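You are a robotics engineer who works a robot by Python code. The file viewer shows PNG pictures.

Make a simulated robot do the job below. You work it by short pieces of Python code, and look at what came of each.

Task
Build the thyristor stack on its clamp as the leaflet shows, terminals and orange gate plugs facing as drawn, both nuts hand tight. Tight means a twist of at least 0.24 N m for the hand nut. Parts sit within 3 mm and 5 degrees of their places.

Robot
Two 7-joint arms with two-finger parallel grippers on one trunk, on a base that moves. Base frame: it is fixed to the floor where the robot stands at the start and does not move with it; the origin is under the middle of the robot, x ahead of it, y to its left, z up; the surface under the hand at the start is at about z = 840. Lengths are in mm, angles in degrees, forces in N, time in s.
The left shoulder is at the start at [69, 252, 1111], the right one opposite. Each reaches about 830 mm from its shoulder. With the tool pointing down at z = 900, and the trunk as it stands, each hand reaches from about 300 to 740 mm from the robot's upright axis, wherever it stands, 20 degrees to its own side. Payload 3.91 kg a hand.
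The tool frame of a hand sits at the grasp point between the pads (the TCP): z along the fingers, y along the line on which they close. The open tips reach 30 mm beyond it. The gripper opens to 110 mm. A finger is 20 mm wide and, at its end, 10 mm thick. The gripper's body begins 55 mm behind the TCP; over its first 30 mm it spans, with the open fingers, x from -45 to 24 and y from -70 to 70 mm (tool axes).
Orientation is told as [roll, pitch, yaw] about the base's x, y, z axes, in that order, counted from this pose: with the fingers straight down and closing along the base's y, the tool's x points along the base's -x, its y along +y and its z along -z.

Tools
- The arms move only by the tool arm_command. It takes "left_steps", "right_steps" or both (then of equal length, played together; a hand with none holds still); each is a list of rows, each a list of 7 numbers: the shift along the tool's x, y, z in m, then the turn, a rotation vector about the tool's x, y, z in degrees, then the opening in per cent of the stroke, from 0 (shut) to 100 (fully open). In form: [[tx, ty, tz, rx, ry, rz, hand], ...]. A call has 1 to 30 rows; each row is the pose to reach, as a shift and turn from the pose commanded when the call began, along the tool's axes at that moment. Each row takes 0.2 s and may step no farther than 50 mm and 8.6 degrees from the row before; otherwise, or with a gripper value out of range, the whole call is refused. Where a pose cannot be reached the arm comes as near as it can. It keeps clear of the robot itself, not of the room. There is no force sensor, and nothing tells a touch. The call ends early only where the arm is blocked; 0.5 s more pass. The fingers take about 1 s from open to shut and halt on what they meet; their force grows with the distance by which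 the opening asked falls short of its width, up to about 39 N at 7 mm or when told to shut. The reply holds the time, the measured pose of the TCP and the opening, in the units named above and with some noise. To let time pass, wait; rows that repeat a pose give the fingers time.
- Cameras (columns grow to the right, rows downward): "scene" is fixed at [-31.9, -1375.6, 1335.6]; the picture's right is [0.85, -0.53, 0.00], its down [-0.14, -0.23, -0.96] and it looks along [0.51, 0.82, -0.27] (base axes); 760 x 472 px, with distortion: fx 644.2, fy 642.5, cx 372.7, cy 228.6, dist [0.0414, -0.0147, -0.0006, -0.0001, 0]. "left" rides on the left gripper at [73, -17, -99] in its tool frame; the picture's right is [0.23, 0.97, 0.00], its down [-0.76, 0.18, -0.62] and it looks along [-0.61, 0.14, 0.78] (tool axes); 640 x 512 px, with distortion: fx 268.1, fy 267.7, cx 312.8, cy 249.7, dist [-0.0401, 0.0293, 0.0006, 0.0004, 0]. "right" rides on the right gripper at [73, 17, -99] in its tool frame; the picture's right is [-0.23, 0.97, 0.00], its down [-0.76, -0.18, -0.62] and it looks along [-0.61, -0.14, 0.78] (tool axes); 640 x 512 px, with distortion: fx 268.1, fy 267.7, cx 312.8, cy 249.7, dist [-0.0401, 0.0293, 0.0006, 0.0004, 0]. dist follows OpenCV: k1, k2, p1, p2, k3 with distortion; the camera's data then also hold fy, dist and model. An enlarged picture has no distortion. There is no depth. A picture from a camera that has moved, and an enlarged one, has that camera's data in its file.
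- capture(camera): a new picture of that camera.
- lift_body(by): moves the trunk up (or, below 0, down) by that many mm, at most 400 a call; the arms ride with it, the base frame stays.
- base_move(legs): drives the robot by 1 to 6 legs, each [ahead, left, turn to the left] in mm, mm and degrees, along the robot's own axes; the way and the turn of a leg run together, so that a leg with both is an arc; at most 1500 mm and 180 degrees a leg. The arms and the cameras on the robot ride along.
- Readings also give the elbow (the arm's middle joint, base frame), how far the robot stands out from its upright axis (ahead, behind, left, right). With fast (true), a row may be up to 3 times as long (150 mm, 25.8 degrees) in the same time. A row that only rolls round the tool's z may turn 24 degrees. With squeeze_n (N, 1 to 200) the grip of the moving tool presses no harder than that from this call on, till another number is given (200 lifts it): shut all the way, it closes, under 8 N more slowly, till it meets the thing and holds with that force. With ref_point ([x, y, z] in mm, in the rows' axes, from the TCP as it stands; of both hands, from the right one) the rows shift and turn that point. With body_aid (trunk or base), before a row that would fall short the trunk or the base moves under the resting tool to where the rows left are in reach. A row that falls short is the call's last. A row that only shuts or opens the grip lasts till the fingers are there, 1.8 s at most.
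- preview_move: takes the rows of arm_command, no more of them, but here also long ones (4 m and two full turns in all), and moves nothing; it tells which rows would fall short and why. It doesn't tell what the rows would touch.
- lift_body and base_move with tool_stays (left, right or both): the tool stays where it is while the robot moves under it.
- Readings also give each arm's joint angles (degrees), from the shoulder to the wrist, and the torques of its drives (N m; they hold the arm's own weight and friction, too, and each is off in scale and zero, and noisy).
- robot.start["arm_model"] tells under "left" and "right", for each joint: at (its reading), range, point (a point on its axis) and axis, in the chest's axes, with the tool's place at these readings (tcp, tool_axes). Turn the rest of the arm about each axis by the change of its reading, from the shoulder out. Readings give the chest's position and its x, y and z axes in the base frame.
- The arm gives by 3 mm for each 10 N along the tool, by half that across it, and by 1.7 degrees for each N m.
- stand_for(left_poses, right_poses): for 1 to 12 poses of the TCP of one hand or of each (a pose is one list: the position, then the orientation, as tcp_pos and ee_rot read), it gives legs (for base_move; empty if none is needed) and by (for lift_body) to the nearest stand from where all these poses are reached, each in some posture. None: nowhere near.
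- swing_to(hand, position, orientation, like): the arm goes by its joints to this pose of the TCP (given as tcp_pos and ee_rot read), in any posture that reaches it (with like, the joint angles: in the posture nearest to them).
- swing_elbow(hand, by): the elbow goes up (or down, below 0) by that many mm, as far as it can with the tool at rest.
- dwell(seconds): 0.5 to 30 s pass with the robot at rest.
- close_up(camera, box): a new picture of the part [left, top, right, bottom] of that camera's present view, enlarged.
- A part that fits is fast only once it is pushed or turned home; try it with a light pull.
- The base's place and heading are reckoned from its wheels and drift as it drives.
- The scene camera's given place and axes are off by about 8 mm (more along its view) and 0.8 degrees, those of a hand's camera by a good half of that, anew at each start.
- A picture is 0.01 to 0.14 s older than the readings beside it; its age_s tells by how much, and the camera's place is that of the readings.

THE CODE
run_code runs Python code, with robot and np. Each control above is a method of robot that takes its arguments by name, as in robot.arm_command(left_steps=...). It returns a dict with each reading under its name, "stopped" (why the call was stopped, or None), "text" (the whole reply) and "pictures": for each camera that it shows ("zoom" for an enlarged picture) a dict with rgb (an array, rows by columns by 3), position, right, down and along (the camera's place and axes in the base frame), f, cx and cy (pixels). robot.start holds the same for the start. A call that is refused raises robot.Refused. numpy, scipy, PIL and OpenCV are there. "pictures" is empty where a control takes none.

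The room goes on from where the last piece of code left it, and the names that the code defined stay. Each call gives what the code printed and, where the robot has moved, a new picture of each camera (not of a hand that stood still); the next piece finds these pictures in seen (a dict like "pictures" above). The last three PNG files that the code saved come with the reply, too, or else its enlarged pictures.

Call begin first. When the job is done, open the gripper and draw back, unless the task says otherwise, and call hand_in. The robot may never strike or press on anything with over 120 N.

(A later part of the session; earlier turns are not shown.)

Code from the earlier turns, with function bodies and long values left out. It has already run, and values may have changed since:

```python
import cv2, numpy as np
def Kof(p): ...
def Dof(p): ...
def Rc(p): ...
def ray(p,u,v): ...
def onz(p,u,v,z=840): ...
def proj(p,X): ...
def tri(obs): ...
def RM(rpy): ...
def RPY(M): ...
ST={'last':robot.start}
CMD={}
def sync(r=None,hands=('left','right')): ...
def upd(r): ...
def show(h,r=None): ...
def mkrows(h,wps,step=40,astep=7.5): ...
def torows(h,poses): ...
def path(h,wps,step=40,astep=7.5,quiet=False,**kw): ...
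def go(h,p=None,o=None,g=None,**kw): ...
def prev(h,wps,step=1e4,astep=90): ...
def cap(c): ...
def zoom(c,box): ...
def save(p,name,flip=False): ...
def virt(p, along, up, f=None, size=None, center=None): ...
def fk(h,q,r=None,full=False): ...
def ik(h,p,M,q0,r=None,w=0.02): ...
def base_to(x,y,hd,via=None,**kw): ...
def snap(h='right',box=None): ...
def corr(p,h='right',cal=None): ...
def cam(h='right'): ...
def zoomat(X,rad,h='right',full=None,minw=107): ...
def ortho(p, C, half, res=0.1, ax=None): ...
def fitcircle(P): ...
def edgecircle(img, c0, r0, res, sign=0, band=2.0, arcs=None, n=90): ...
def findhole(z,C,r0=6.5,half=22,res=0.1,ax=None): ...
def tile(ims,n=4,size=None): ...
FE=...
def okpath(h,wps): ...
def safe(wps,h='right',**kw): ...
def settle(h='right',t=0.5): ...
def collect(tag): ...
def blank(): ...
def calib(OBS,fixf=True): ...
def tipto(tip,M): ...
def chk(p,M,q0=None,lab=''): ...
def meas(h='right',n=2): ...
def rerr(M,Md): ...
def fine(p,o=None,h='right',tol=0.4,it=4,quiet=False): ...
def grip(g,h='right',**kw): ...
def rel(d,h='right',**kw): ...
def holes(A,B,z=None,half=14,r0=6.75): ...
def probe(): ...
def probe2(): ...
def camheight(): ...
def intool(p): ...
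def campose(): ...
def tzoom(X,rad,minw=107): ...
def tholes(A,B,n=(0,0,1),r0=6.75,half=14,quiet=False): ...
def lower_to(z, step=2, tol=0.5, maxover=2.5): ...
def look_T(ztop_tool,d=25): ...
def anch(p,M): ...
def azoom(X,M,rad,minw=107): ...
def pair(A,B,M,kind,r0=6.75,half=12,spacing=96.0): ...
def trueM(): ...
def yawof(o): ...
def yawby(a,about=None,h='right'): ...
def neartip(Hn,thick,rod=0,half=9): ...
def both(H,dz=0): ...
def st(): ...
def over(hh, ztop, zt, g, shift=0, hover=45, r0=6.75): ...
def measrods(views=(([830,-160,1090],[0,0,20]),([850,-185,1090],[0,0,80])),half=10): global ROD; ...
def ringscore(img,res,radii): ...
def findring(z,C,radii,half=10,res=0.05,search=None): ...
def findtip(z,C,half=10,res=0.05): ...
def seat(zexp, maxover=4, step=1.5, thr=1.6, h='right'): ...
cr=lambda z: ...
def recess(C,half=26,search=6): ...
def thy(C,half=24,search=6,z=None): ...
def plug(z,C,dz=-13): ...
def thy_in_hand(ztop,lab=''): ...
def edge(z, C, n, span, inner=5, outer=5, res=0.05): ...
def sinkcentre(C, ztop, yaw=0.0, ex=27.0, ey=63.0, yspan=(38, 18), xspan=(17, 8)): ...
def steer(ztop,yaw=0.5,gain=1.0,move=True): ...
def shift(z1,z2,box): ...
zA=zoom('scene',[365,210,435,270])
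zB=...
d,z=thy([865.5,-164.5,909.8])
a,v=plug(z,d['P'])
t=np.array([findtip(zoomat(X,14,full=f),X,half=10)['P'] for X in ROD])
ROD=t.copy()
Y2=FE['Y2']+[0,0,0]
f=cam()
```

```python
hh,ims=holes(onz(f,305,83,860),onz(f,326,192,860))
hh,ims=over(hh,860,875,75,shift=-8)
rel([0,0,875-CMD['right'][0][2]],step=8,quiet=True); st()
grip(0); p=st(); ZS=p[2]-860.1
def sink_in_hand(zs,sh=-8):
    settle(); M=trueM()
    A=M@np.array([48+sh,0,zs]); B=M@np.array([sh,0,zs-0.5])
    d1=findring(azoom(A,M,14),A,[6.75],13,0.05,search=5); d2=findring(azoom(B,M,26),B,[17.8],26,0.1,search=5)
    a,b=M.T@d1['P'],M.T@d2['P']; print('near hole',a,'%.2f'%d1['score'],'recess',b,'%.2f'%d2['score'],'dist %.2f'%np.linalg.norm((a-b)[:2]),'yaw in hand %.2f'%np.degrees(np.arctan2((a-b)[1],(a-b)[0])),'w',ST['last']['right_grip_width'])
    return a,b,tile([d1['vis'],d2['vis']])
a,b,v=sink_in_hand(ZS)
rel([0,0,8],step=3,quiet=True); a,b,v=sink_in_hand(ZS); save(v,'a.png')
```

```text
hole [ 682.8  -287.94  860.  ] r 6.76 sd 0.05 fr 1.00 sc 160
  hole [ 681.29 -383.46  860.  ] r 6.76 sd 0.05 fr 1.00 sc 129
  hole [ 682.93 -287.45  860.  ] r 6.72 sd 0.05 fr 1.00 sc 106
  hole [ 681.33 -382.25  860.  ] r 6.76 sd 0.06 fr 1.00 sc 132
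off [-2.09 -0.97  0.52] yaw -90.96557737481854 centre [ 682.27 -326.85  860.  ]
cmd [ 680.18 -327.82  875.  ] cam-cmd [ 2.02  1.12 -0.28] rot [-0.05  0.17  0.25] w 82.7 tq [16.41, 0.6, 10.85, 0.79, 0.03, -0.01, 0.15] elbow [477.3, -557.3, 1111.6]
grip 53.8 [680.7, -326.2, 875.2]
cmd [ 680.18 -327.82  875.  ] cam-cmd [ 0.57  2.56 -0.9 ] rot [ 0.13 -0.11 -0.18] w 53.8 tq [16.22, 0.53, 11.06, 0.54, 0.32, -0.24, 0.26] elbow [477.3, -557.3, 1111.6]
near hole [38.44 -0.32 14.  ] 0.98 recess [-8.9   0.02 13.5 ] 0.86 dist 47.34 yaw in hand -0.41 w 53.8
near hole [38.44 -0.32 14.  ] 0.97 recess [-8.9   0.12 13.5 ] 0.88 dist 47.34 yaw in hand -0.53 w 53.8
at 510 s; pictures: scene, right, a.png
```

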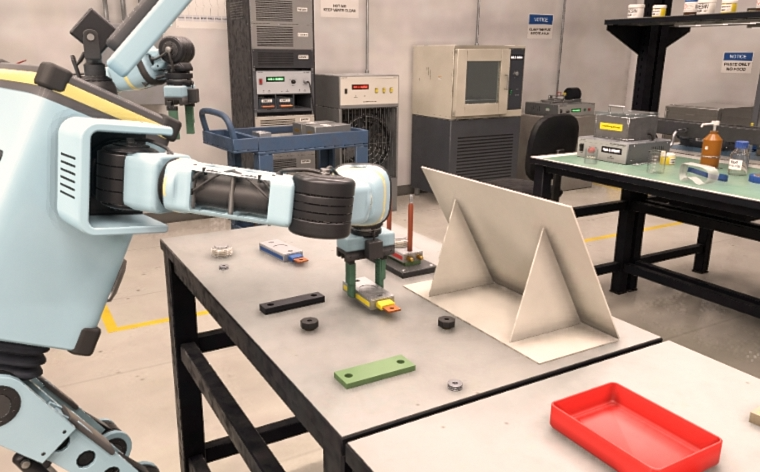

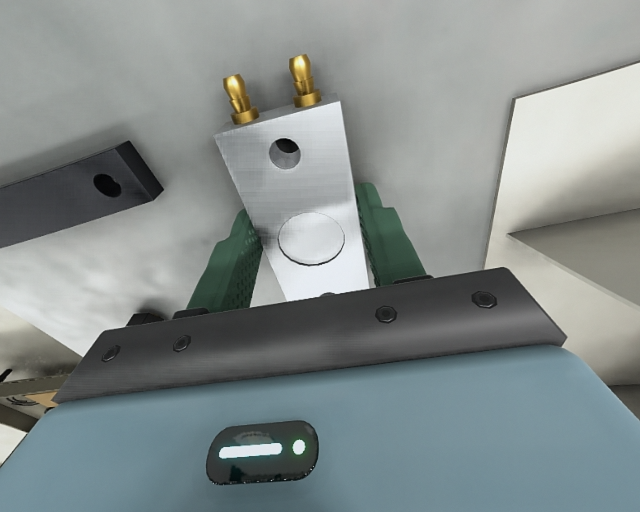

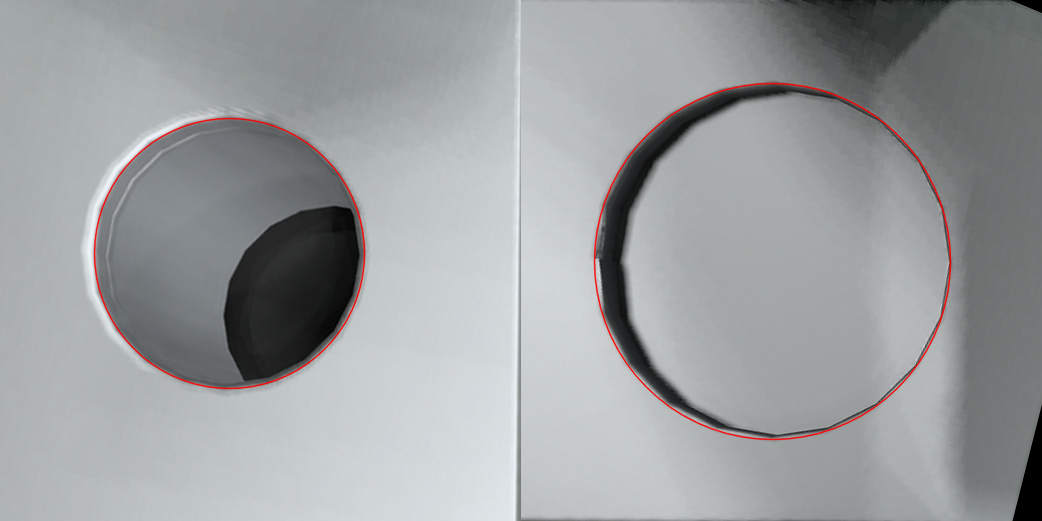

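```python
HT=np.array([[38.3,-0.25,14.5],[-57.7,-0.25,14.5]]); THK=20.5
safe([(CMD['right'][0]*[1,1,0]+[0,0,1000],None),([675,-320,1072],[0,0,-90])],step=14,quiet=True)
base_to(150,146,12,via=[(128,146,12)])
def hoverpose(HT,thk,yaw0,gap,dx=0):
    M=RM([0,0,yaw0+yawof(ROD)-90]); hw=np.array([M@h for h in HT])
    return ROD.mean(0)-hw.mean(0)+[dx,0,thk+gap],M
p,M=hoverpose(HT,THK,-90,16,-62); safe([(p,M)],step=15)
settle(); f=cam(); ims=[]
for X in ROD:
    d=findtip(zoomat(X,14,full=f),X,half=12); print(d['P'],d['score']); ims.append(d['vis'])
save(tile(ims),'a.png')
```

```text
base [144.0, 151.0, 11.8] None chest [192.7, 159.6, 1146.2]
right pos [802.8, -155.5, 1071.5] rot [0.0, 0.0, -89.8] w 53.8 q [126.2, 52.3, -82.6, 70.1, 90.5, -105.9, 120.0] stop None t 519.8
   err [-0.84 -0.9   0.3 ] [-0.    0.   -0.31]
[ 865.95 -117.05 1020.2 ] 0.962472677230835
[ 869.6  -206.85 1020.2 ] 0.20800504088401794
at 520 s; pictures: scene, right, left, a.png
```

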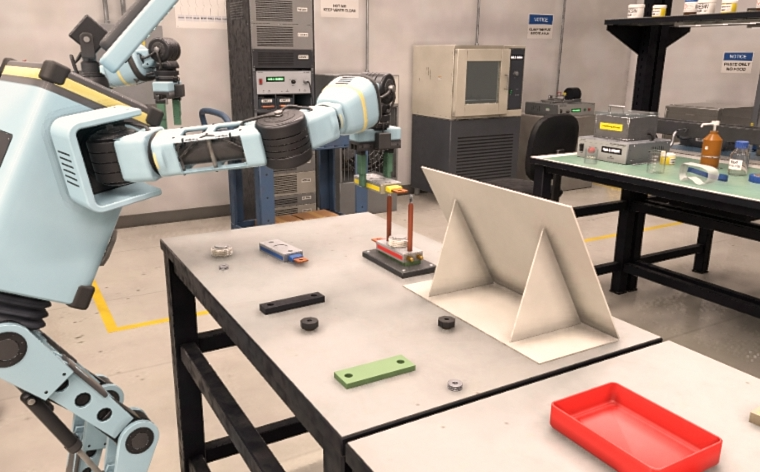

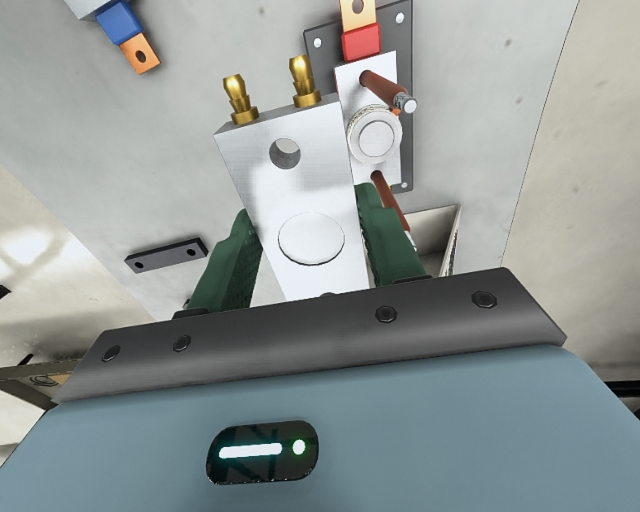

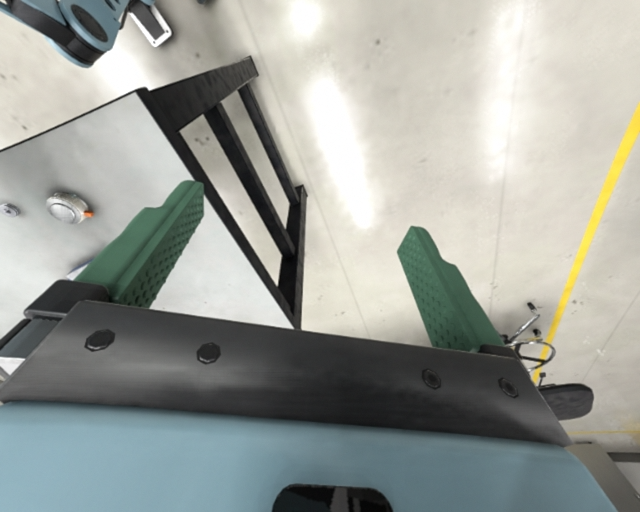

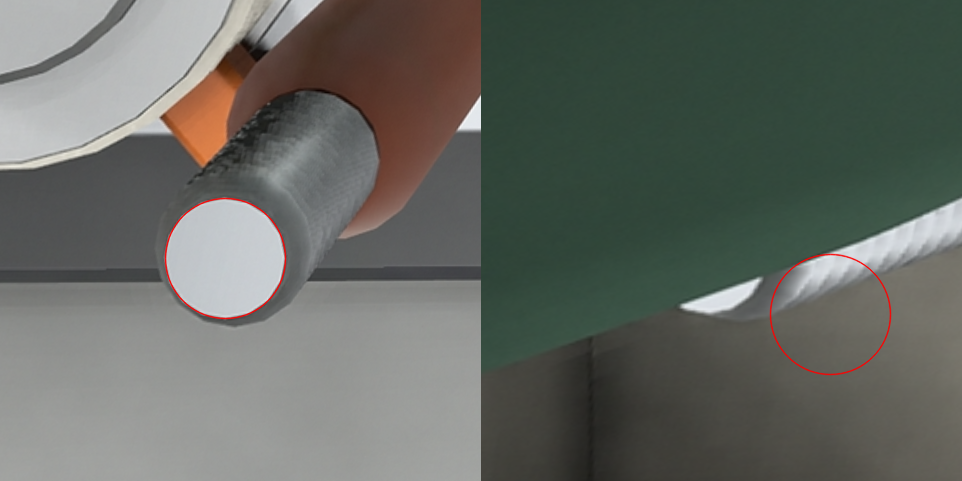

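```python
ROD=ROD+[0.9,-0.6,0]
def mark(LM,r=4.5,half=12,search=7,M=None,p=None):
    X=np.array(LM)-p; d=findring(azoom(X,M,14),X,[r],half,0.05,search=search); return d
def tie(LM,rod=0):
    settle(); M=trueM(); p=campose()[0]; X=ROD[rod]-p
    d=findtip(azoom(X,M,14),X,half=10); m=mark(LM,M=M,p=p)
    print('tip',d['P']+p,'%.2f'%d['score'],'mark',m['P']+p,'%.2f'%m['score'],'tip-mark',d['P']-m['P']); return d['P']-m['P'],m['P']+p,tile([d['vis'],m['vis']])
def steer2(LM,D,rod=0,gain=0.8,move=True,tol=0.6):
    settle(); M=trueM(); p=campose()[0]; m=mark(LM,M=M,p=p); T=m['P']+D; H=M@HT[rod]; e=(T-H)[:2]
    print('TCP',p,'mark score %.2f'%m['score'],'tip-hole',e,'by readings',(ROD[rod]-p-H)[:2],'gap %.1f'%(H[2]-THK-(ROD[rod][2]-p[2])))
    if move and np.hypot(*e)>tol: rel([e[0]*gain,e[1]*gain,0],quiet=True)
    return e
p,M=hoverpose(HT,THK,-90,12,-52); go('right',p,M,quiet=True)
LM=np.array([864.3,-66.5,877.]); D,LM,v=tie(LM); save(v,'a.png')
```

```text
tip [ 864.3  -117.15 1020.2 ] 0.96 mark [862.55 -66.65 877.  ] 0.94 tip-mark [  1.75 -50.5  143.2 ]
at 521 s; pictures: scene, right, a.png
```

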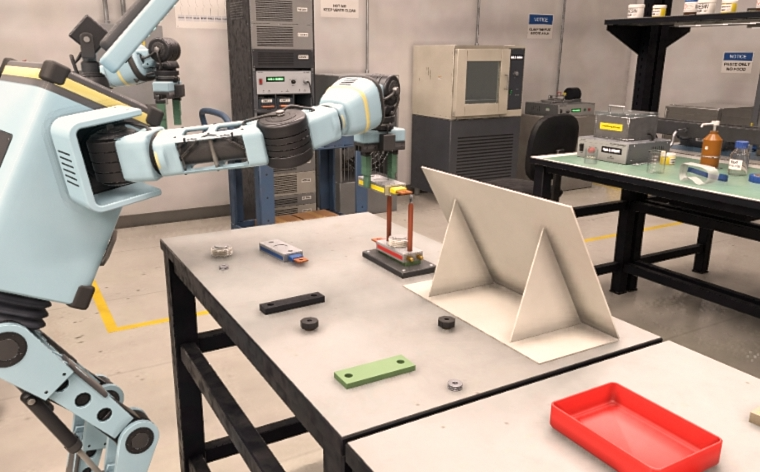

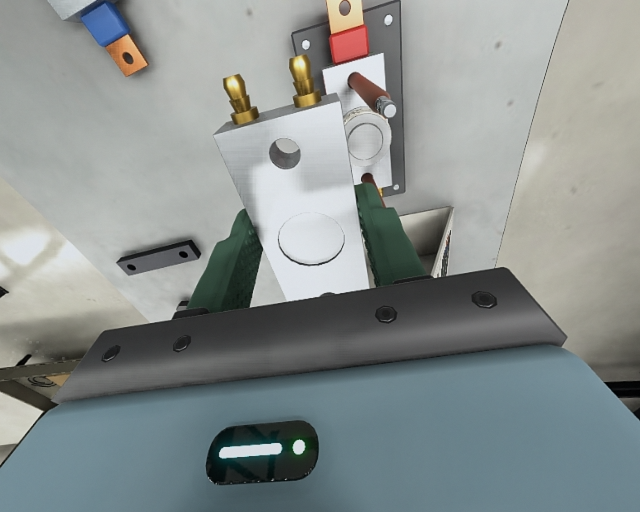

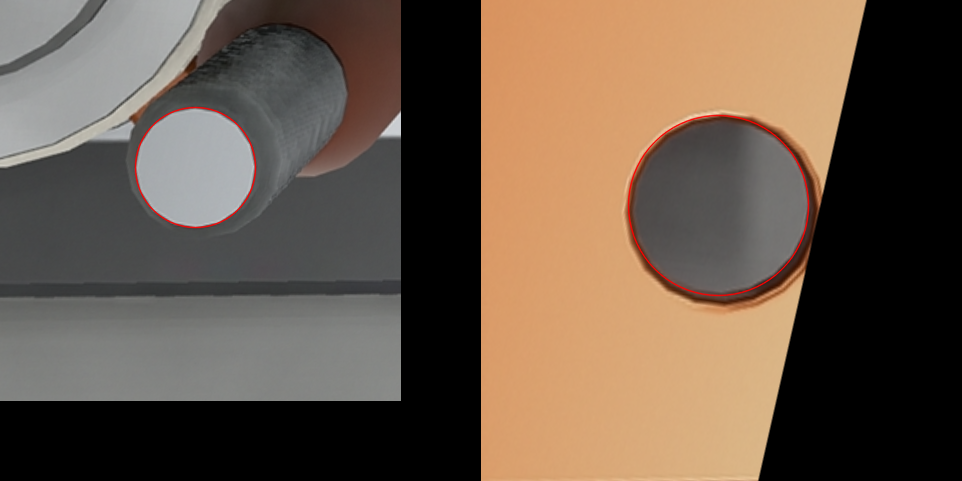

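```python
p,M=hoverpose(HT,THK,-90,12,0); go('right',p,M,step=15,quiet=True); rel([0,0,-7],step=3,quiet=True)
for i in range(4):
    e=steer2(LM,D)
    if np.hypot(*e)<=0.6: break
M=trueM(); X=M@HT[0]; X[2]=ROD[0][2]-campose()[0][2]
img,_=ortho(azoom(X,M,16),X,12,0.05); cv2.circle(img,(240,240),60,(255,0,0),1); cv2.circle(img,(240,240),80,(255,0,0),1)
save(img,'a.png'); save(zoom('scene',[365,160,445,220]),'b.png')
```

```text
TCP [ 866.02 -153.61 1058.94] mark score 0.92 tip-hole [ 0.12 -1.99] by readings [ 0.42 -1.59] gap 3.8
TCP [ 867.25 -156.9  1059.38] mark score 0.93 tip-hole [ 0.61 -0.01] by readings [-0.79  1.69] gap 4.2
TCP [ 866.52 -154.29 1060.23] mark score 0.92 tip-hole [-0.01 -0.07] by readings [-0.06 -0.92] gap 5.0
at 526 s; pictures: scene, right, a.png, b.png
```

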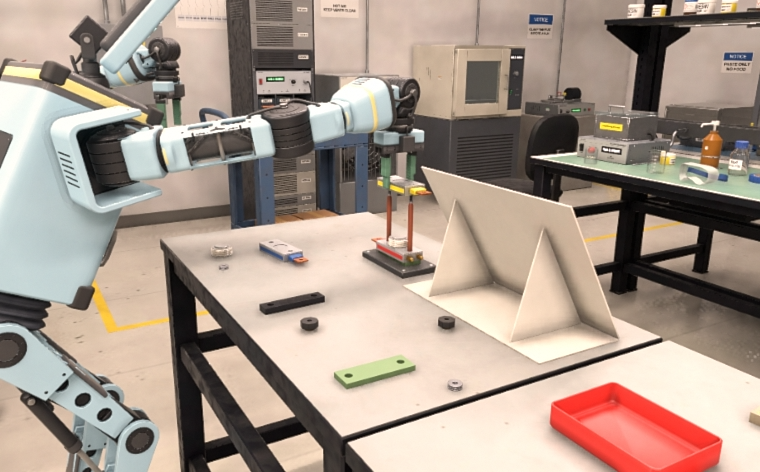

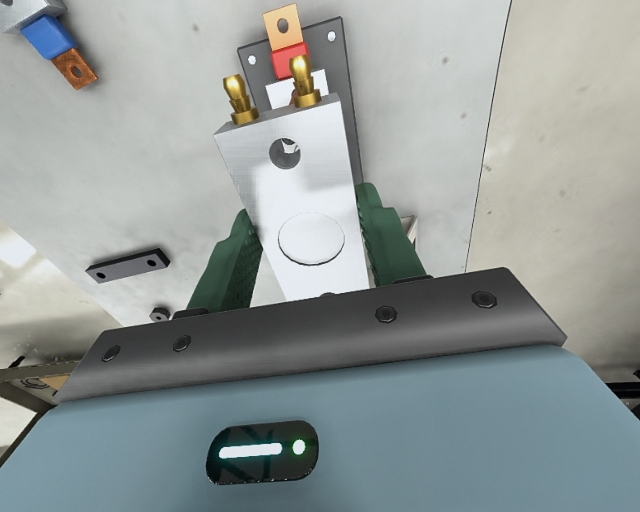

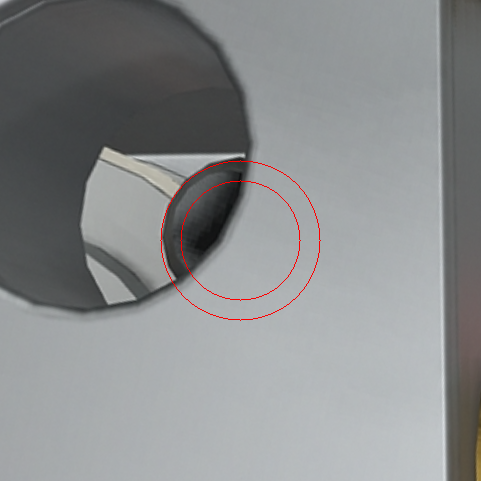

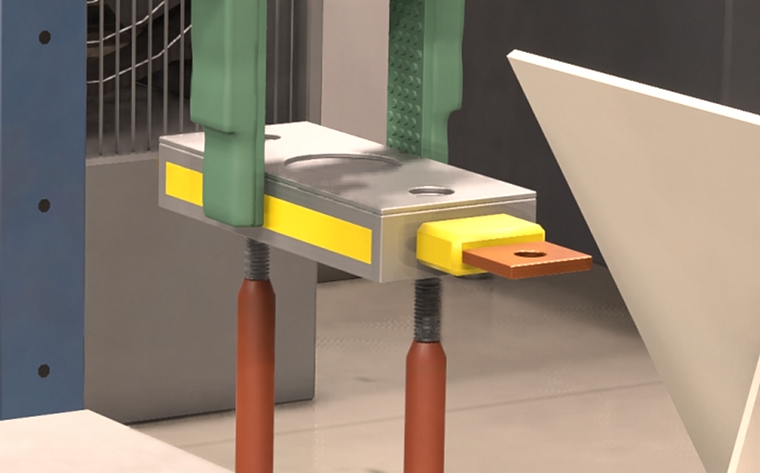

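```python
def slide(dz,step=4,lim=2.8):
    rel([0,0,dz],step=step,quiet=True); p=st(); lag=(p[2]+ST['last']['right_tcp_pos'][2])/2-CMD['right'][0][2]
    if lag>lim: rel([0,0,lag],quiet=True); raise RuntimeError('held up by %.1f'%lag)
    return p
slide(-9,2); slide(-6,2); steer2(LM,D,gain=0.6); slide(-10,3); steer2(LM,D,gain=0.6); slide(-10,3); slide(-30,5)
save(zoom('scene',[340,140,460,280]),'a.png')
slide(-25,5)
slide(950-CMD['right'][0][2],4)
zs=seat(944.8)
save(zoom('scene',[360,205,440,275]),'b.png')
```

```text
cmd [ 867.12 -156.8  1051.2 ] cam-cmd [-0.69  0.27 -1.08] rot [ 0.05 -0.03 -0.23] w 53.8 tq [26.36, -1.98, 8.89, 0.52, -0.1, -0.05, 0.11] elbow [570.4, -212.1, 1180.3]
cmd [ 867.12 -156.8  1045.2 ] cam-cmd [ 1.03 -0.23 -0.27] rot [ 0.05  0.02 -0.23] w 53.8 tq [25.47, -1.94, 8.73, 0.81, -0.04, 0.02, 0.15] elbow [568.3, -212.4, 1176.6]
TCP [ 868.07 -156.92 1045.03] mark score 0.92 tip-hole [-0.57  1.52] by readings [-1.62  1.72] gap -10.2
cmd [ 866.78 -155.88 1035.2 ] cam-cmd [-0.43 -0.18 -0.8 ] rot [ 0.09  0.06 -0.24] w 53.8 tq [25.71, -1.81, 8.86, 0.83, -0.03, -0.05, 0.16] elbow [569.2, -215.7, 1172.6]
TCP [ 866.37 -156.06 1034.5 ] mark score 0.93 tip-hole [-0.32  0.2 ] by readings [0.08 0.85] gap -20.7
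cmd [ 866.78 -155.88 1025.2 ] cam-cmd [-0.09 -0.56  0.1 ] rot [ 0.1   0.44 -0.25] w 53.8 tq [25.57, -1.12, 8.92, 0.45, -0.27, 0.87, -0.11] elbow [569.7, -215.0, 1165.3]
cmd [ 866.78 -155.88  995.2 ] cam-cmd [-1.41  1.11 -1.31] rot [0.13 0.2  0.04] w 53.8 tq [25.54, -0.73, 9.1, 0.6, -0.04, 0.03, 0.09] elbow [568.4, -222.0, 1152.9]
cmd [ 866.78 -155.88  970.2 ] cam-cmd [-1.52  0.3  -0.88] rot [ 0.11  0.22 -0.02] w 53.8 tq [25.79, -0.66, 9.62, 0.56, -0.2, 0.31, -0.02] elbow [563.6, -222.6, 1142.5]
cmd [ 866.78 -155.88  950.  ] cam-cmd [-0.15  0.6  -1.74] rot [ 0.22  0.17 -0.04] w 53.8 tq [25.91, -0.36, 9.86, 0.44, -0.04, 0.49, -0.01] elbow [564.0, -223.9, 1129.8]
cmd [ 866.78 -155.88  950.  ] cam-cmd [-0.15  0.62 -1.56] rot [ 0.24  0.16 -0.05] w 53.8 tq [26.15, -0.15, 10.03, 0.69, -0.07, 0.49, 0.02] elbow [564.0, -223.9, 1129.8]
cmd [ 866.78 -155.88  948.5 ] cam-cmd [-0.89  0.44 -1.12] rot [-0.01  0.24 -0.21] w 53.8 tq [25.39, -0.75, 9.67, 0.51, 0.1, 0.68, -0.02] elbow [565.4, -222.7, 1127.8]
cmd [ 866.78 -155.88  947.  ] cam-cmd [-0.97  1.66 -0.94] rot [0.15 0.23 0.03] w 53.8 tq [24.61, -0.15, 9.55, 0.5, -0.02, 0.42, -0.03] elbow [566.2, -221.3, 1131.5]
cmd [ 866.78 -155.88  945.5 ] cam-cmd [-1.03  1.59  0.49] rot [0.12 0.18 0.07] w 53.8 tq [23.03, 0.06, 8.21, 0.84, 0.06, 0.13, 0.11] elbow [566.2, -221.3, 1131.5]
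cmd [ 866.78 -155.88  944.  ] cam-cmd [-1.48  0.12  2.22] rot [0.08 0.09 0.06] w 53.8 tq [20.34, -0.39, 7.21, 0.56, 0.13, 0.13, 0.07] elbow [564.3, -224.5, 1129.8]
seat z 946.2182697232626 expected 944.8
at 544 s; pictures: scene, right, a.png, b.png
```

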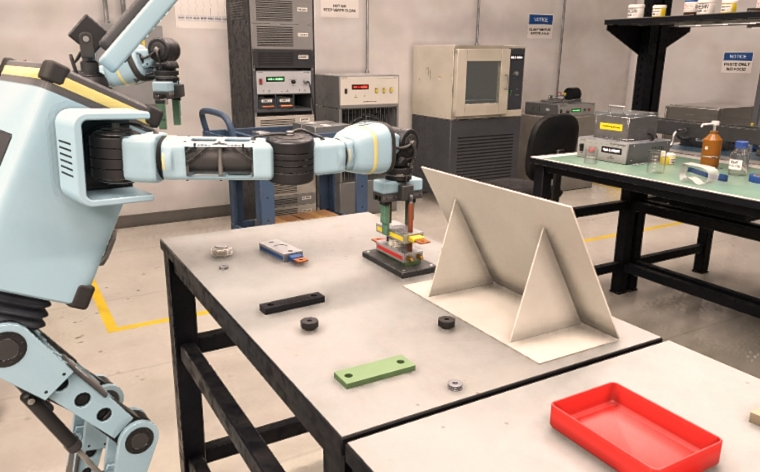

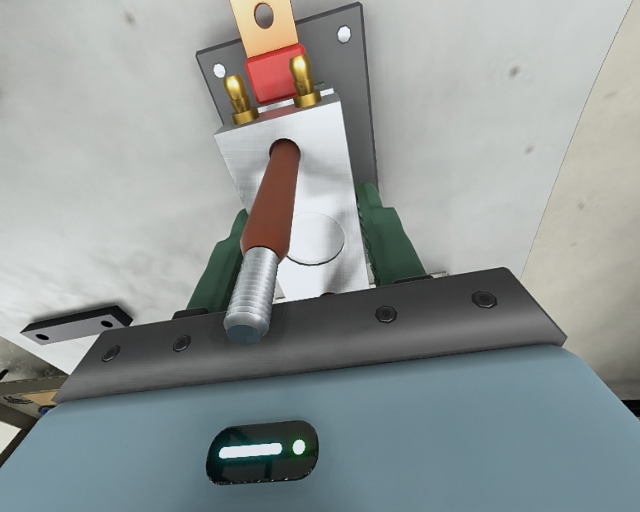

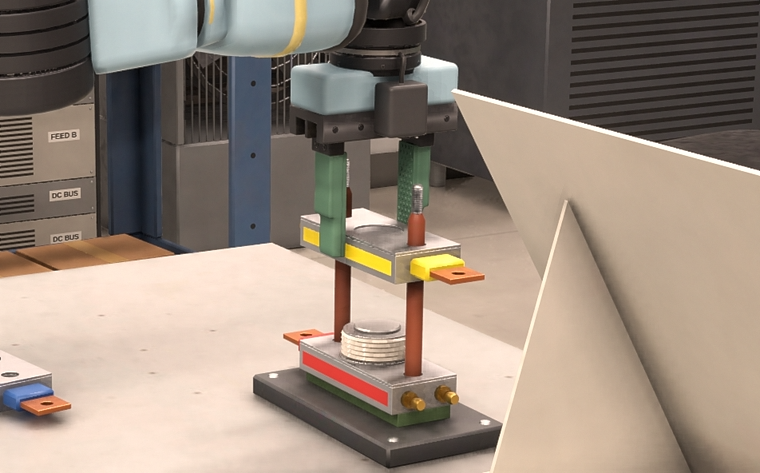

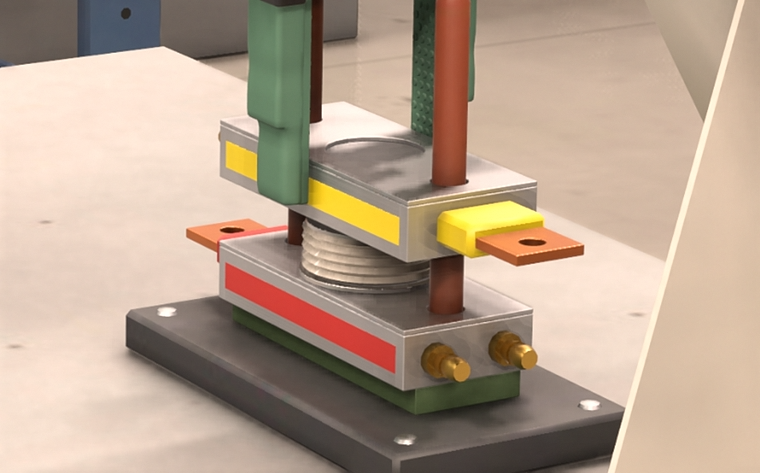

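```python
zA=zoom('scene',[360,205,440,275])
rel([-0.5,0,2.5],quiet=True); grip(66)
rel([0,0,30],step=5,quiet=True); rel([0,0,105],step=15,quiet=True); grip(100)
zB=zoom('scene',[360,205,440,275]); print('yellow shift px',shift(zA,zB,(340,190,590,270)))
obs=[]
for yaw in (-90,-125,-20):
    safe([([865,-164,1085],[0,0,yaw])],quiet=True); d,z=recess(np.array([865.3,-164.3,931.5])); obs.append((z,*proj(z,d['P'])[0]))
print(tri(obs)); save(zB,'b.png')
safe([([700,-80,1080],[0,0,-40]),([660,-70,1000],[0,0,-60])],quiet=True)
base_to(-35,365,12,via=[(-35,150,12)]); show('right')
```

```text
grip 73.1 [864.7, -155.2, 946.8]
grip 110.2 [865.6, -155.4, 1084.3]
yellow shift px (array([0.1 , 0.03], dtype=float32), 0.9871469736099243)
recess [ 866.1 -164.   931.5] score 0.94 r 17.78 sd 0.07
recess [ 864.8 -165.   931.5] score 0.94 r 17.80 sd 0.07
recess [ 865.8 -165.9  931.5] score 0.95 r 17.80 sd 0.07
(array([ 865.57, -164.84,  932.12]), [1.1276854222107087, 0.6106929666016903, 0.9346304673805619])
base [-31.7, 359.0, 11.6] None chest [13.5, 369.0, 1144.7]
right pos [477.1, 139.9, 998.6] rot [0.1, 0.0, -59.8] w 110.2 q [108.9, 62.3, -70.7, 114.1, 91.5, -102.7, 123.0] stop None t 563.2
at 563 s; pictures: scene, right, left, b.png
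```

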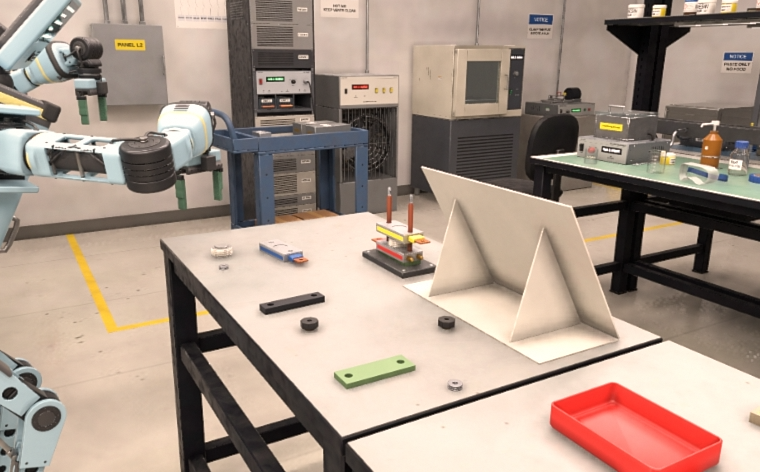

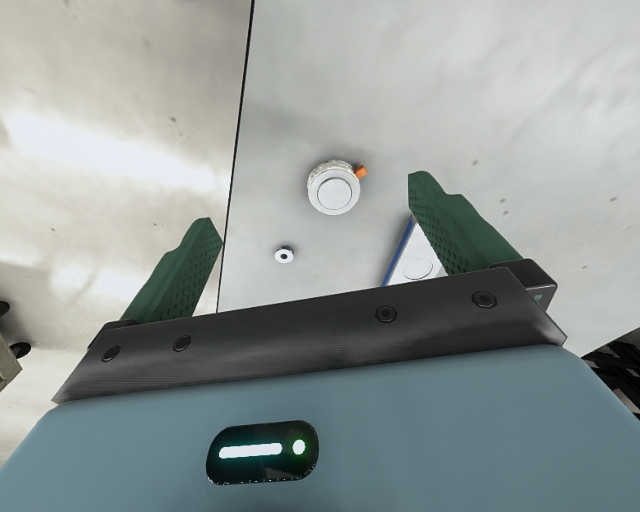

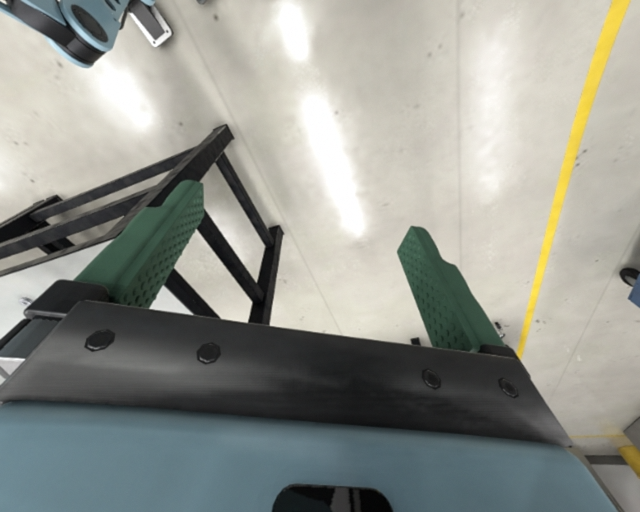

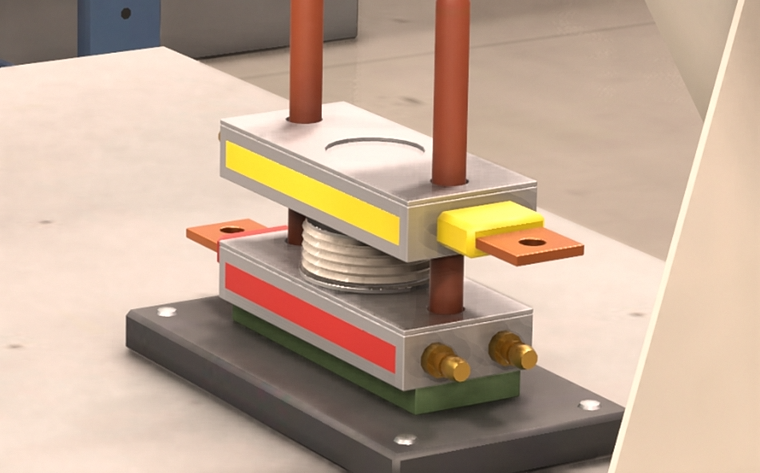

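```python
def plug(z,C,dz=-13):
    C=np.array(C,float)+[0,0,dz]; img,X=ortho(z,C,44,0.1); hsv=cv2.cvtColor(img,cv2.COLOR_RGB2HSV)
    m=((hsv[...,0]>=7)&(hsv[...,0]<=16)&(hsv[...,1]>120)&(hsv[...,2]>70)&(np.linalg.norm(X-C,axis=2)<39.5)).astype(np.uint8); m=cv2.morphologyEx(m,cv2.MORPH_OPEN,np.ones((9,9)))
    n,lab,stt,cen=cv2.connectedComponentsWithStats(m); k=1+stt[1:,4].argmax(); P=(X[lab==k]-C)[:,:2]
    a1=np.degrees(np.arctan2(*P.mean(0)[::-1])); u=np.array([np.cos(np.radians(a1)),np.sin(np.radians(a1))]); v=np.array([-u[1],u[0]])
    s,t=P@u,P@v; ss=np.arange(np.percentile(s,15),np.percentile(s,80),0.2); lo=[t[np.abs(s-x)<0.1].min() for x in ss]; hi=[t[np.abs(s-x)<0.1].max() for x in ss]
    a2=a1+np.degrees(np.arctan([np.polyfit(ss,lo,1)[0],np.polyfit(ss,hi,1)[0]]))
    vis=img.copy(); cv2.line(vis,(440,440),(int(440+u[1]*430),int(440+u[0]*430)),(0,0,255),1,cv2.LINE_AA)
    print('plug by centroid %.1f, by edges'%a1,a2,'r %.1f..%.1f width %.1f'%(s.min(),s.max(),np.mean(hi)-np.mean(lo))); return a1,cv2.resize(vis,(600,600))
f=cam(); CB=onz(f,334,194,865.6); d,z=thy(CB); a,v=plug(z,d['P']); CB=d['P']; save(v,'a.png')
yaw=a-166; print(yaw); chk([CB[0],CB[1],876],RM([0,0,yaw]),q0=[110,60,-80,110,90,-90,150]); print(okpath('right',[([CB[0],CB[1],930],[0,0,yaw]),([CB[0],CB[1],876],None)]))
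```

```text
top [513.89 108.69 865.6 ] score 0.90
plug by centroid 52.7, by edges [51.76 51.36] r 24.7..35.8 width 10.3
-113.30352032450172
 [102.  64. -84. 105.  82. -85. 167.] 0.0 elbow [ 307. -118. 1095.] wrist [ 514.  109. 1066.]
True
at 564 s; pictures: scene, a.png
```

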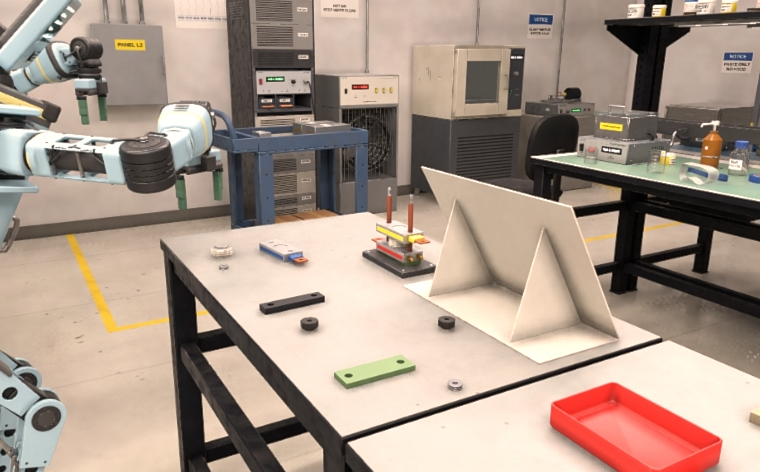

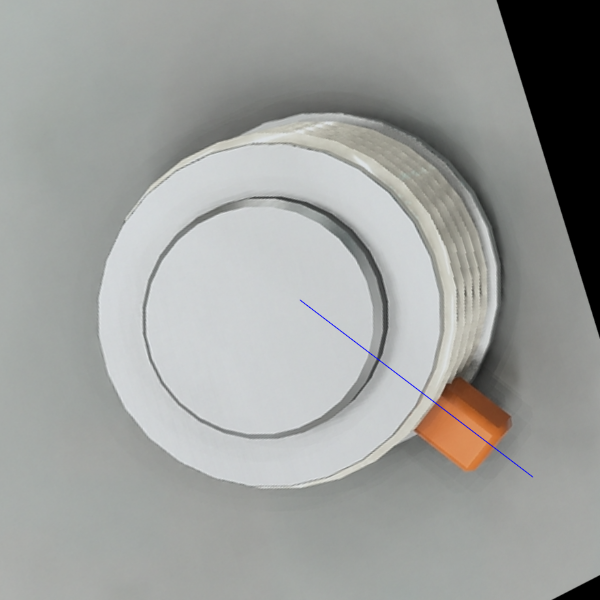

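```python
base_to(-110,375,11.6)
yaw=52-166
safe([([CB[0],CB[1],960],[0,0,yaw],75),([CB[0],CB[1],905],None)]); p=st()
c,ar,v=thy_in_hand(p[2]-865.6); e=CMD['right'][1]@c; rel([e[0],e[1],0],quiet=True)
rel([0,0,876-CMD['right'][0][2]],step=6,quiet=True); p=st()
for i in range(3):
    c,ar,v=thy_in_hand(10.8); e=CMD['right'][1]@c
    if np.hypot(*e[:2])<1.2: break
    rel([e[0]*.8,e[1]*.8,0],quiet=True)
grip(0); p=st(); c,ar,v=thy_in_hand(10.8)
rel([0,0,8],step=2,quiet=True); c,ar,v=thy_in_hand(10.8); save(v,'a.png')
```

```text
base [-108.6, 374.7, 12.0] None chest [-63.2, 384.8, 1145.2]
right pos [514.8, 109.6, 902.2] rot [0.0, -0.1, -113.9] w 83.0 q [100.1, 55.0, -73.1, 85.4, 80.4, -92.5, 154.4] stop None t 568.1
   err [ 0.91  0.91 -2.8 ] [-0.09  0.04  0.1 ]
cmd [513.89 108.69 905.  ] cam-cmd [-0.63  1.65 -3.76] rot [-0.06  0.11  0.06] w 83.0 tq [18.78, 1.63, 10.83, 1.14, -0.01, 0.04, 0.15] elbow [261.8, -65.5, 1085.6]
plug by centroid 52.0, by edges [51.05 52.81] r 23.9..36.3 width 8.0
 centre in tool [-1.29  0.79 35.65] score 0.90 r 15.64 plug rel. yaw 165.9 w 83.0
cmd [514.09 107.18 876.  ] cam-cmd [-0.3   1.32 -1.07] rot [-0.16  0.08  0.14] w 83.0 tq [18.5, 3.02, 10.49, 1.19, 0.06, 0.09, 0.2] elbow [261.4, -64.9, 1074.9]
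plug by centroid 52.0, by edges [50.83 52.72] r 23.8..36.8 width 8.1
 centre in tool [-0.87  0.5  10.8 ] score 0.89 r 15.81 plug rel. yaw 166.0 w 83.0
grip 50.3 [514.4, 107.9, 875.0]
cmd [514.09 107.18 876.  ] cam-cmd [-0.01  1.17 -0.96] rot [-0.14  0.13  0.12] w 50.3 tq [18.46, 2.63, 10.83, 1.54, -0.01, 0.0, 0.19] elbow [261.4, -64.9, 1074.9]
plug by centroid 52.1, by edges [50.75 52.91] r 23.8..36.8 width 8.1
 centre in tool [-0.84 -0.17 10.8 ] score 0.88 r 15.79 plug rel. yaw 166.1 w 50.3
plug by centroid 52.1, by edges [50.86 53.16] r 23.8..36.8 width 8.1
 centre in tool [-0.84 -0.17 10.8 ] score 0.87 r 15.84 plug rel. yaw 166.1 w 50.3
at 576 s; pictures: scene, right, left, a.png
```

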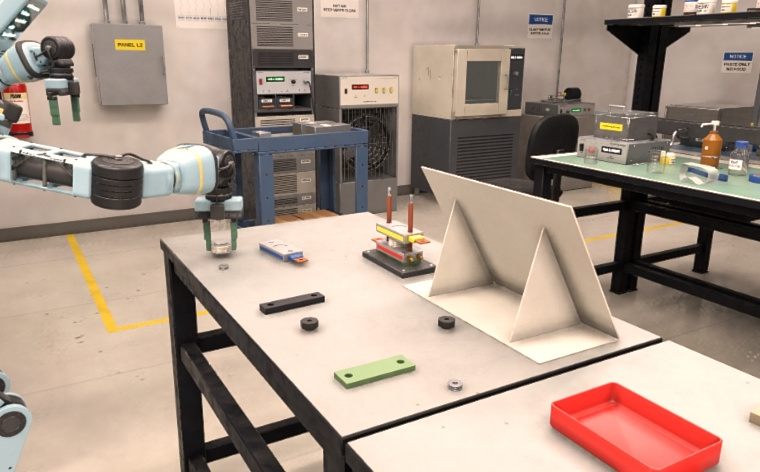

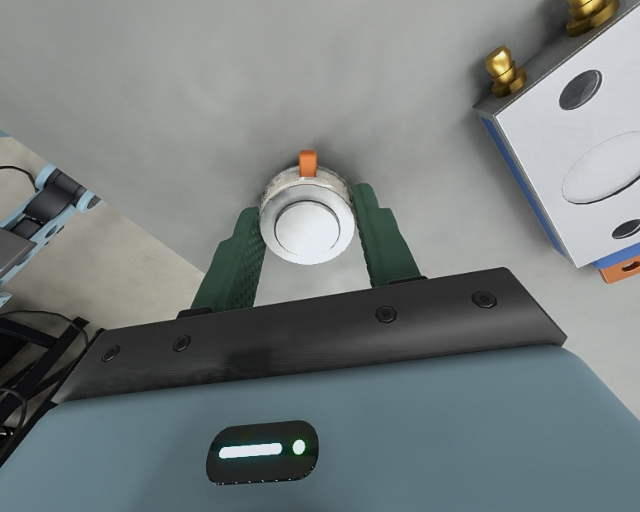

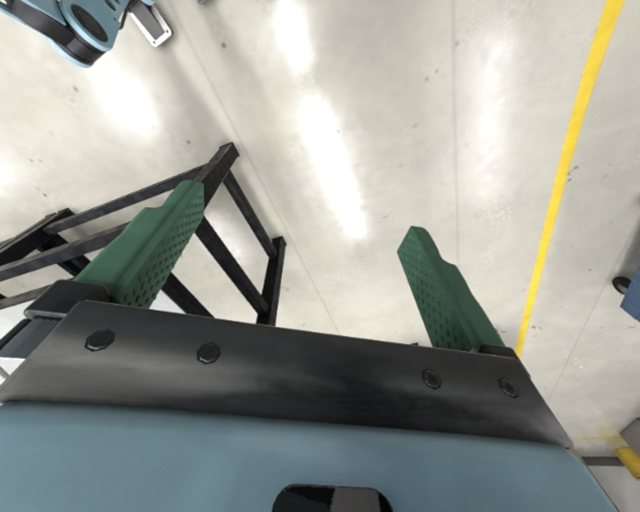

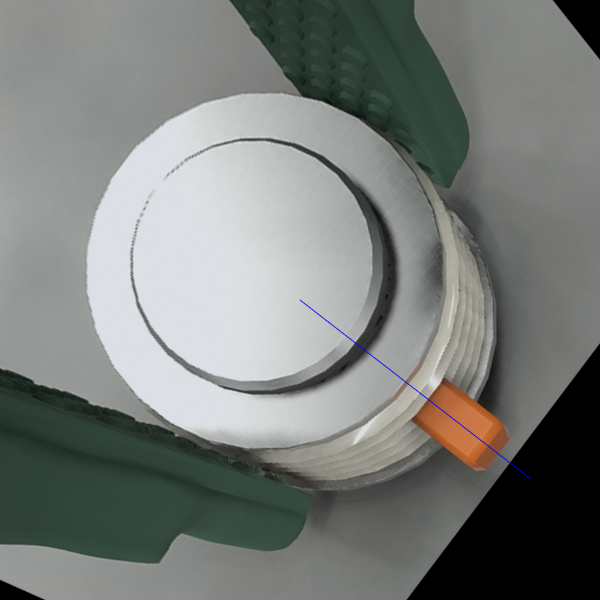

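```python
ZT=10.3; c,ar,v=thy_in_hand(ZT); CT=c
safe([([510,110,1000],None),([480,130,1088],[0,0,-95])],step=14,astep=5,quiet=True)
base_to(150,148,12,via=[(-20,148,12)])
yawP=40.5-ar
safe([([865,-164,1088],[0,0,yawP])],step=15,astep=5)
c,ar,v=thy_in_hand(ZT)
f=cam(); d=findtip(zoomat(ROD[0],14,full=f),ROD[0],half=14); print(d['P'],d['score']); sh=d['P']-ROD[0]; ims=[d['vis']]
d,z=recess(np.array([865.5,-164.5,931.7])+sh,search=8); RC=d['P'].copy(); ims.append(d['vis'])
Y,M,p,v=sinkcentre(RC,931.7,0.5,26.7,62.6); print('recess rel TCP',RC-p); save(tile(ims),'a.png'); save(v,'b.png')
```

```text
plug by centroid 52.1, by edges [50.85 53.01] r 23.7..36.6 width 8.1
 centre in tool [-0.49 -0.11 10.3 ] score 0.85 r 15.71 plug rel. yaw 166.0 w 50.3
base [148.1, 144.6, 11.6] None chest [194.2, 154.2, 1142.4]
right pos [864.0, -166.8, 1086.7] rot [0.2, -0.1, -125.6] w 50.3 q [128.8, 36.9, -83.2, 39.2, 85.0, -106.0, 139.3] stop None t 587.9
   err [-1.  -2.8 -1.3] [-0.2  -0.1  -0.07]
plug by centroid 40.3, by edges [40.35 40.14] r 23.6..36.6 width 7.9
 centre in tool [-0.48 -0.15 10.3 ] score 0.84 r 15.71 plug rel. yaw 165.9 w 50.3
[ 864.4  -115.75 1020.2 ] 0.951626718044281
recess [ 865.15 -162.25  931.7 ] score 0.77 r 17.70 sd 0.09
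TCP [ 865.08 -164.51 1085.04] edge offsets -0.69 -0.21 angles 1.14 1.06 centre rel TCP [  -0.62    2.04 -153.34]
recess rel TCP [   0.07    2.26 -153.34]
at 589 s; pictures: scene, right, left, a.png, b.png
```

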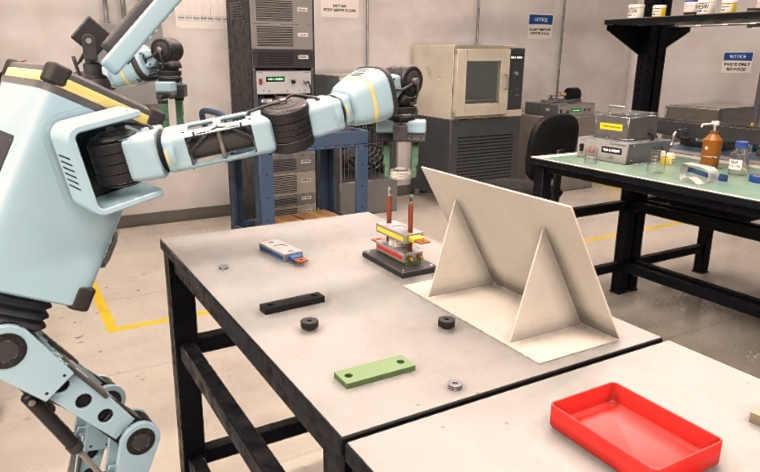

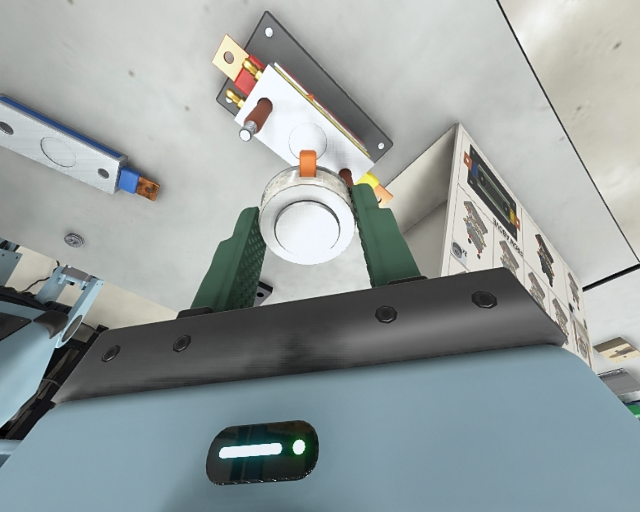

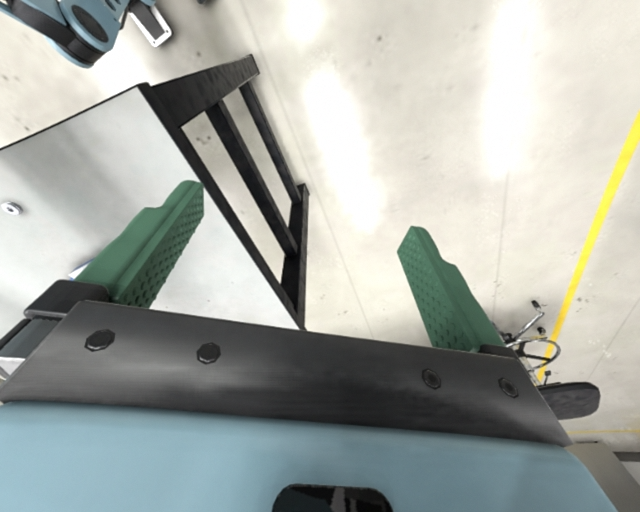

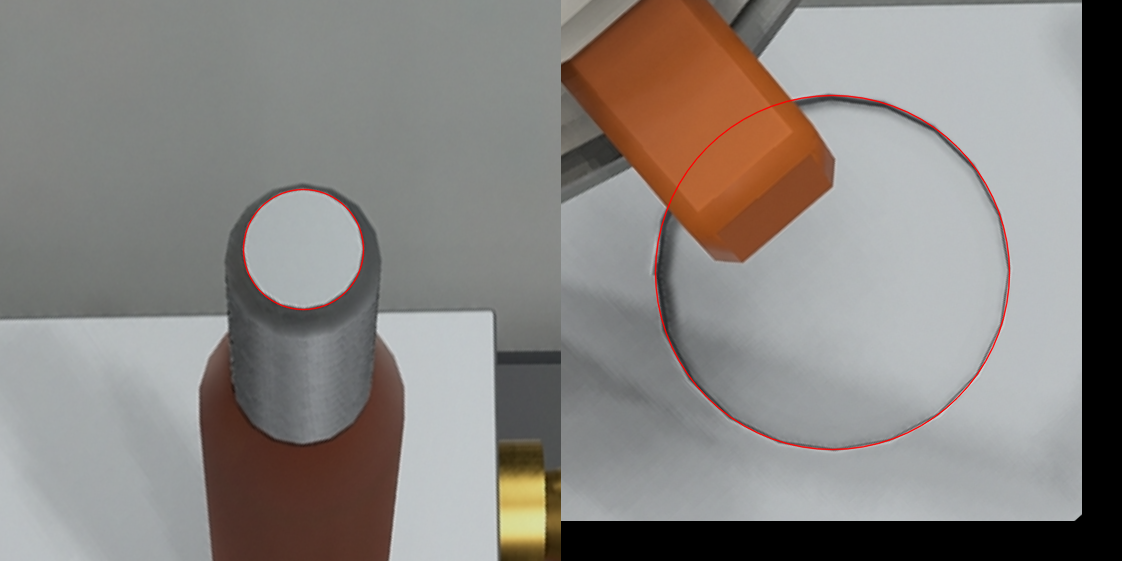

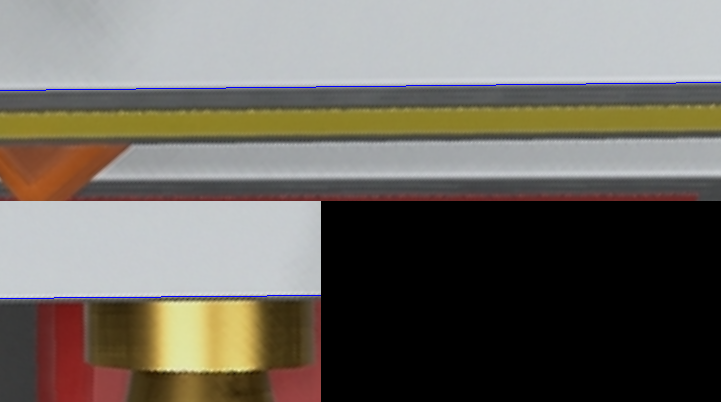

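```python
ROD=ROD+sh
steer(931.7,1.1,gain=0.8)
rel([0,0,1020-CMD['right'][0][2]],step=10,quiet=True); steer(931.7,1.1,gain=0.6)
rel([0,0,982-CMD['right'][0][2]],step=6,quiet=True); steer(931.7,1.1,gain=0.6)
rel([0,0,972.5-CMD['right'][0][2]],step=2,quiet=True); st()
for i in range(4):
    e,v=steer(931.7,1.1,gain=0.7)
    if np.hypot(*e)<=0.45: break
zA=zoom('scene',[365,190,435,250])
zs=seat(966.5,maxover=3.5,step=1.5)
e,v=steer(931.7,1.1,move=False); c,ar,v=thy_in_hand(ZT)
zB=zoom('scene',[365,190,435,250]); print(shift(zA,zB,(305,180,430,270))); save(zB,'b.png')
```

```text
TCP [ 865.07 -164.5  1085.14] edge offsets -0.32 -0.40 angles 1.21 1.10 centre rel TCP [  -0.23    1.85 -153.44]
   recess - thyristor [0.13 2.19] gap 117.1
TCP [ 865.16 -162.77 1018.89] edge offsets -0.16 -2.25 angles 1.19 1.10 centre rel TCP [ -0.12  -1.73 -87.19]
   recess - thyristor [ 0.25 -1.39] gap 50.9
TCP [ 865.81 -162.75  979.74] edge offsets -0.25 -1.60 angles 1.11 1.10 centre rel TCP [ -0.88  -1.11 -48.04]
   recess - thyristor [-0.51 -0.77] gap 11.7
cmd [ 864.95 -163.54  972.5 ] cam-cmd [ 1.41 -1.44 -2.87] rot [-0.17 -0.11 -0.09] w 50.3 tq [24.65, -0.81, 8.84, 0.62, 0.0, 0.04, 0.1] elbow [564.0, -233.4, 1141.8]
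TCP [ 866.39 -164.88  969.82] edge offsets 0.74 -3.41 angles 1.17 1.07 centre rel TCP [ -0.43  -0.77 -38.12]
   recess - thyristor [-0.07 -0.42] gap 1.8
cmd [ 864.95 -163.54  972.5 ] cam-cmd [ 1.44 -1.33 -2.68] rot [-0.17 -0.13 -0.08] w 50.3 tq [23.92, 0.01, 9.09, 0.51, -0.02, 0.09, 0.12] elbow [564.0, -233.4, 1141.8]
cmd [ 864.95 -163.54  971.  ] cam-cmd [ 0.71 -0.03 -1.27] rot [-0.05 -0.11 -0.18] w 50.3 tq [24.46, -0.55, 9.27, 0.73, -0.01, 0.0, 0.14] elbow [564.0, -233.4, 1141.8]
cmd [ 864.95 -163.54  969.5 ] cam-cmd [-0.2  -0.96 -1.76] rot [-0.26 -0.18 -0.12] w 50.3 tq [24.59, -0.79, 9.21, 0.22, 0.01, 0.06, 0.17] elbow [562.2, -233.4, 1143.1]
cmd [ 864.95 -163.54  968.  ] cam-cmd [-1.01 -0.46 -0.63] rot [-0.14 -0.05 -0.21] w 50.3 tq [24.18, 0.01, 9.04, 0.35, -0.06, -0.05, 0.14] elbow [562.2, -233.4, 1143.1]
cmd [ 864.95 -163.54  966.5 ] cam-cmd [-0.96 -0.51  0.57] rot [-0.12 -0.02 -0.22] w 50.3 tq [23.01, -0.91, 8.36, 0.21, 0.02, 0.03, 0.17] elbow [561.5, -229.9, 1138.5]
cmd [ 864.95 -163.54  965.  ] cam-cmd [ 0.69 -1.01  1.92] rot [-0.06 -0.23 -0.11] w 50.3 tq [20.12, 0.69, 7.2, 0.66, -0.17, -0.43, 0.08] elbow [564.9, -233.7, 1139.8]
seat z 966.9168549533558 expected 966.5
TCP [ 865.56 -164.61  966.88] edge offsets 0.24 -2.39 angles 1.19 1.21 centre rel TCP [ -0.12  -0.02 -35.18]
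   recess - thyristor [0.24 0.31] gap -1.1
plug by centroid 40.4, by edges [39.33 40.69] r 23.7..36.7 width 8.0
 centre in tool [-0.48 -0.15 10.3 ] score 0.82 r 15.76 plug rel. yaw 165.9 w 50.3
(array([-0.74, 13.85], dtype=float32), 0.9639831781387329)
at 605 s; pictures: scene, right, b.png
```

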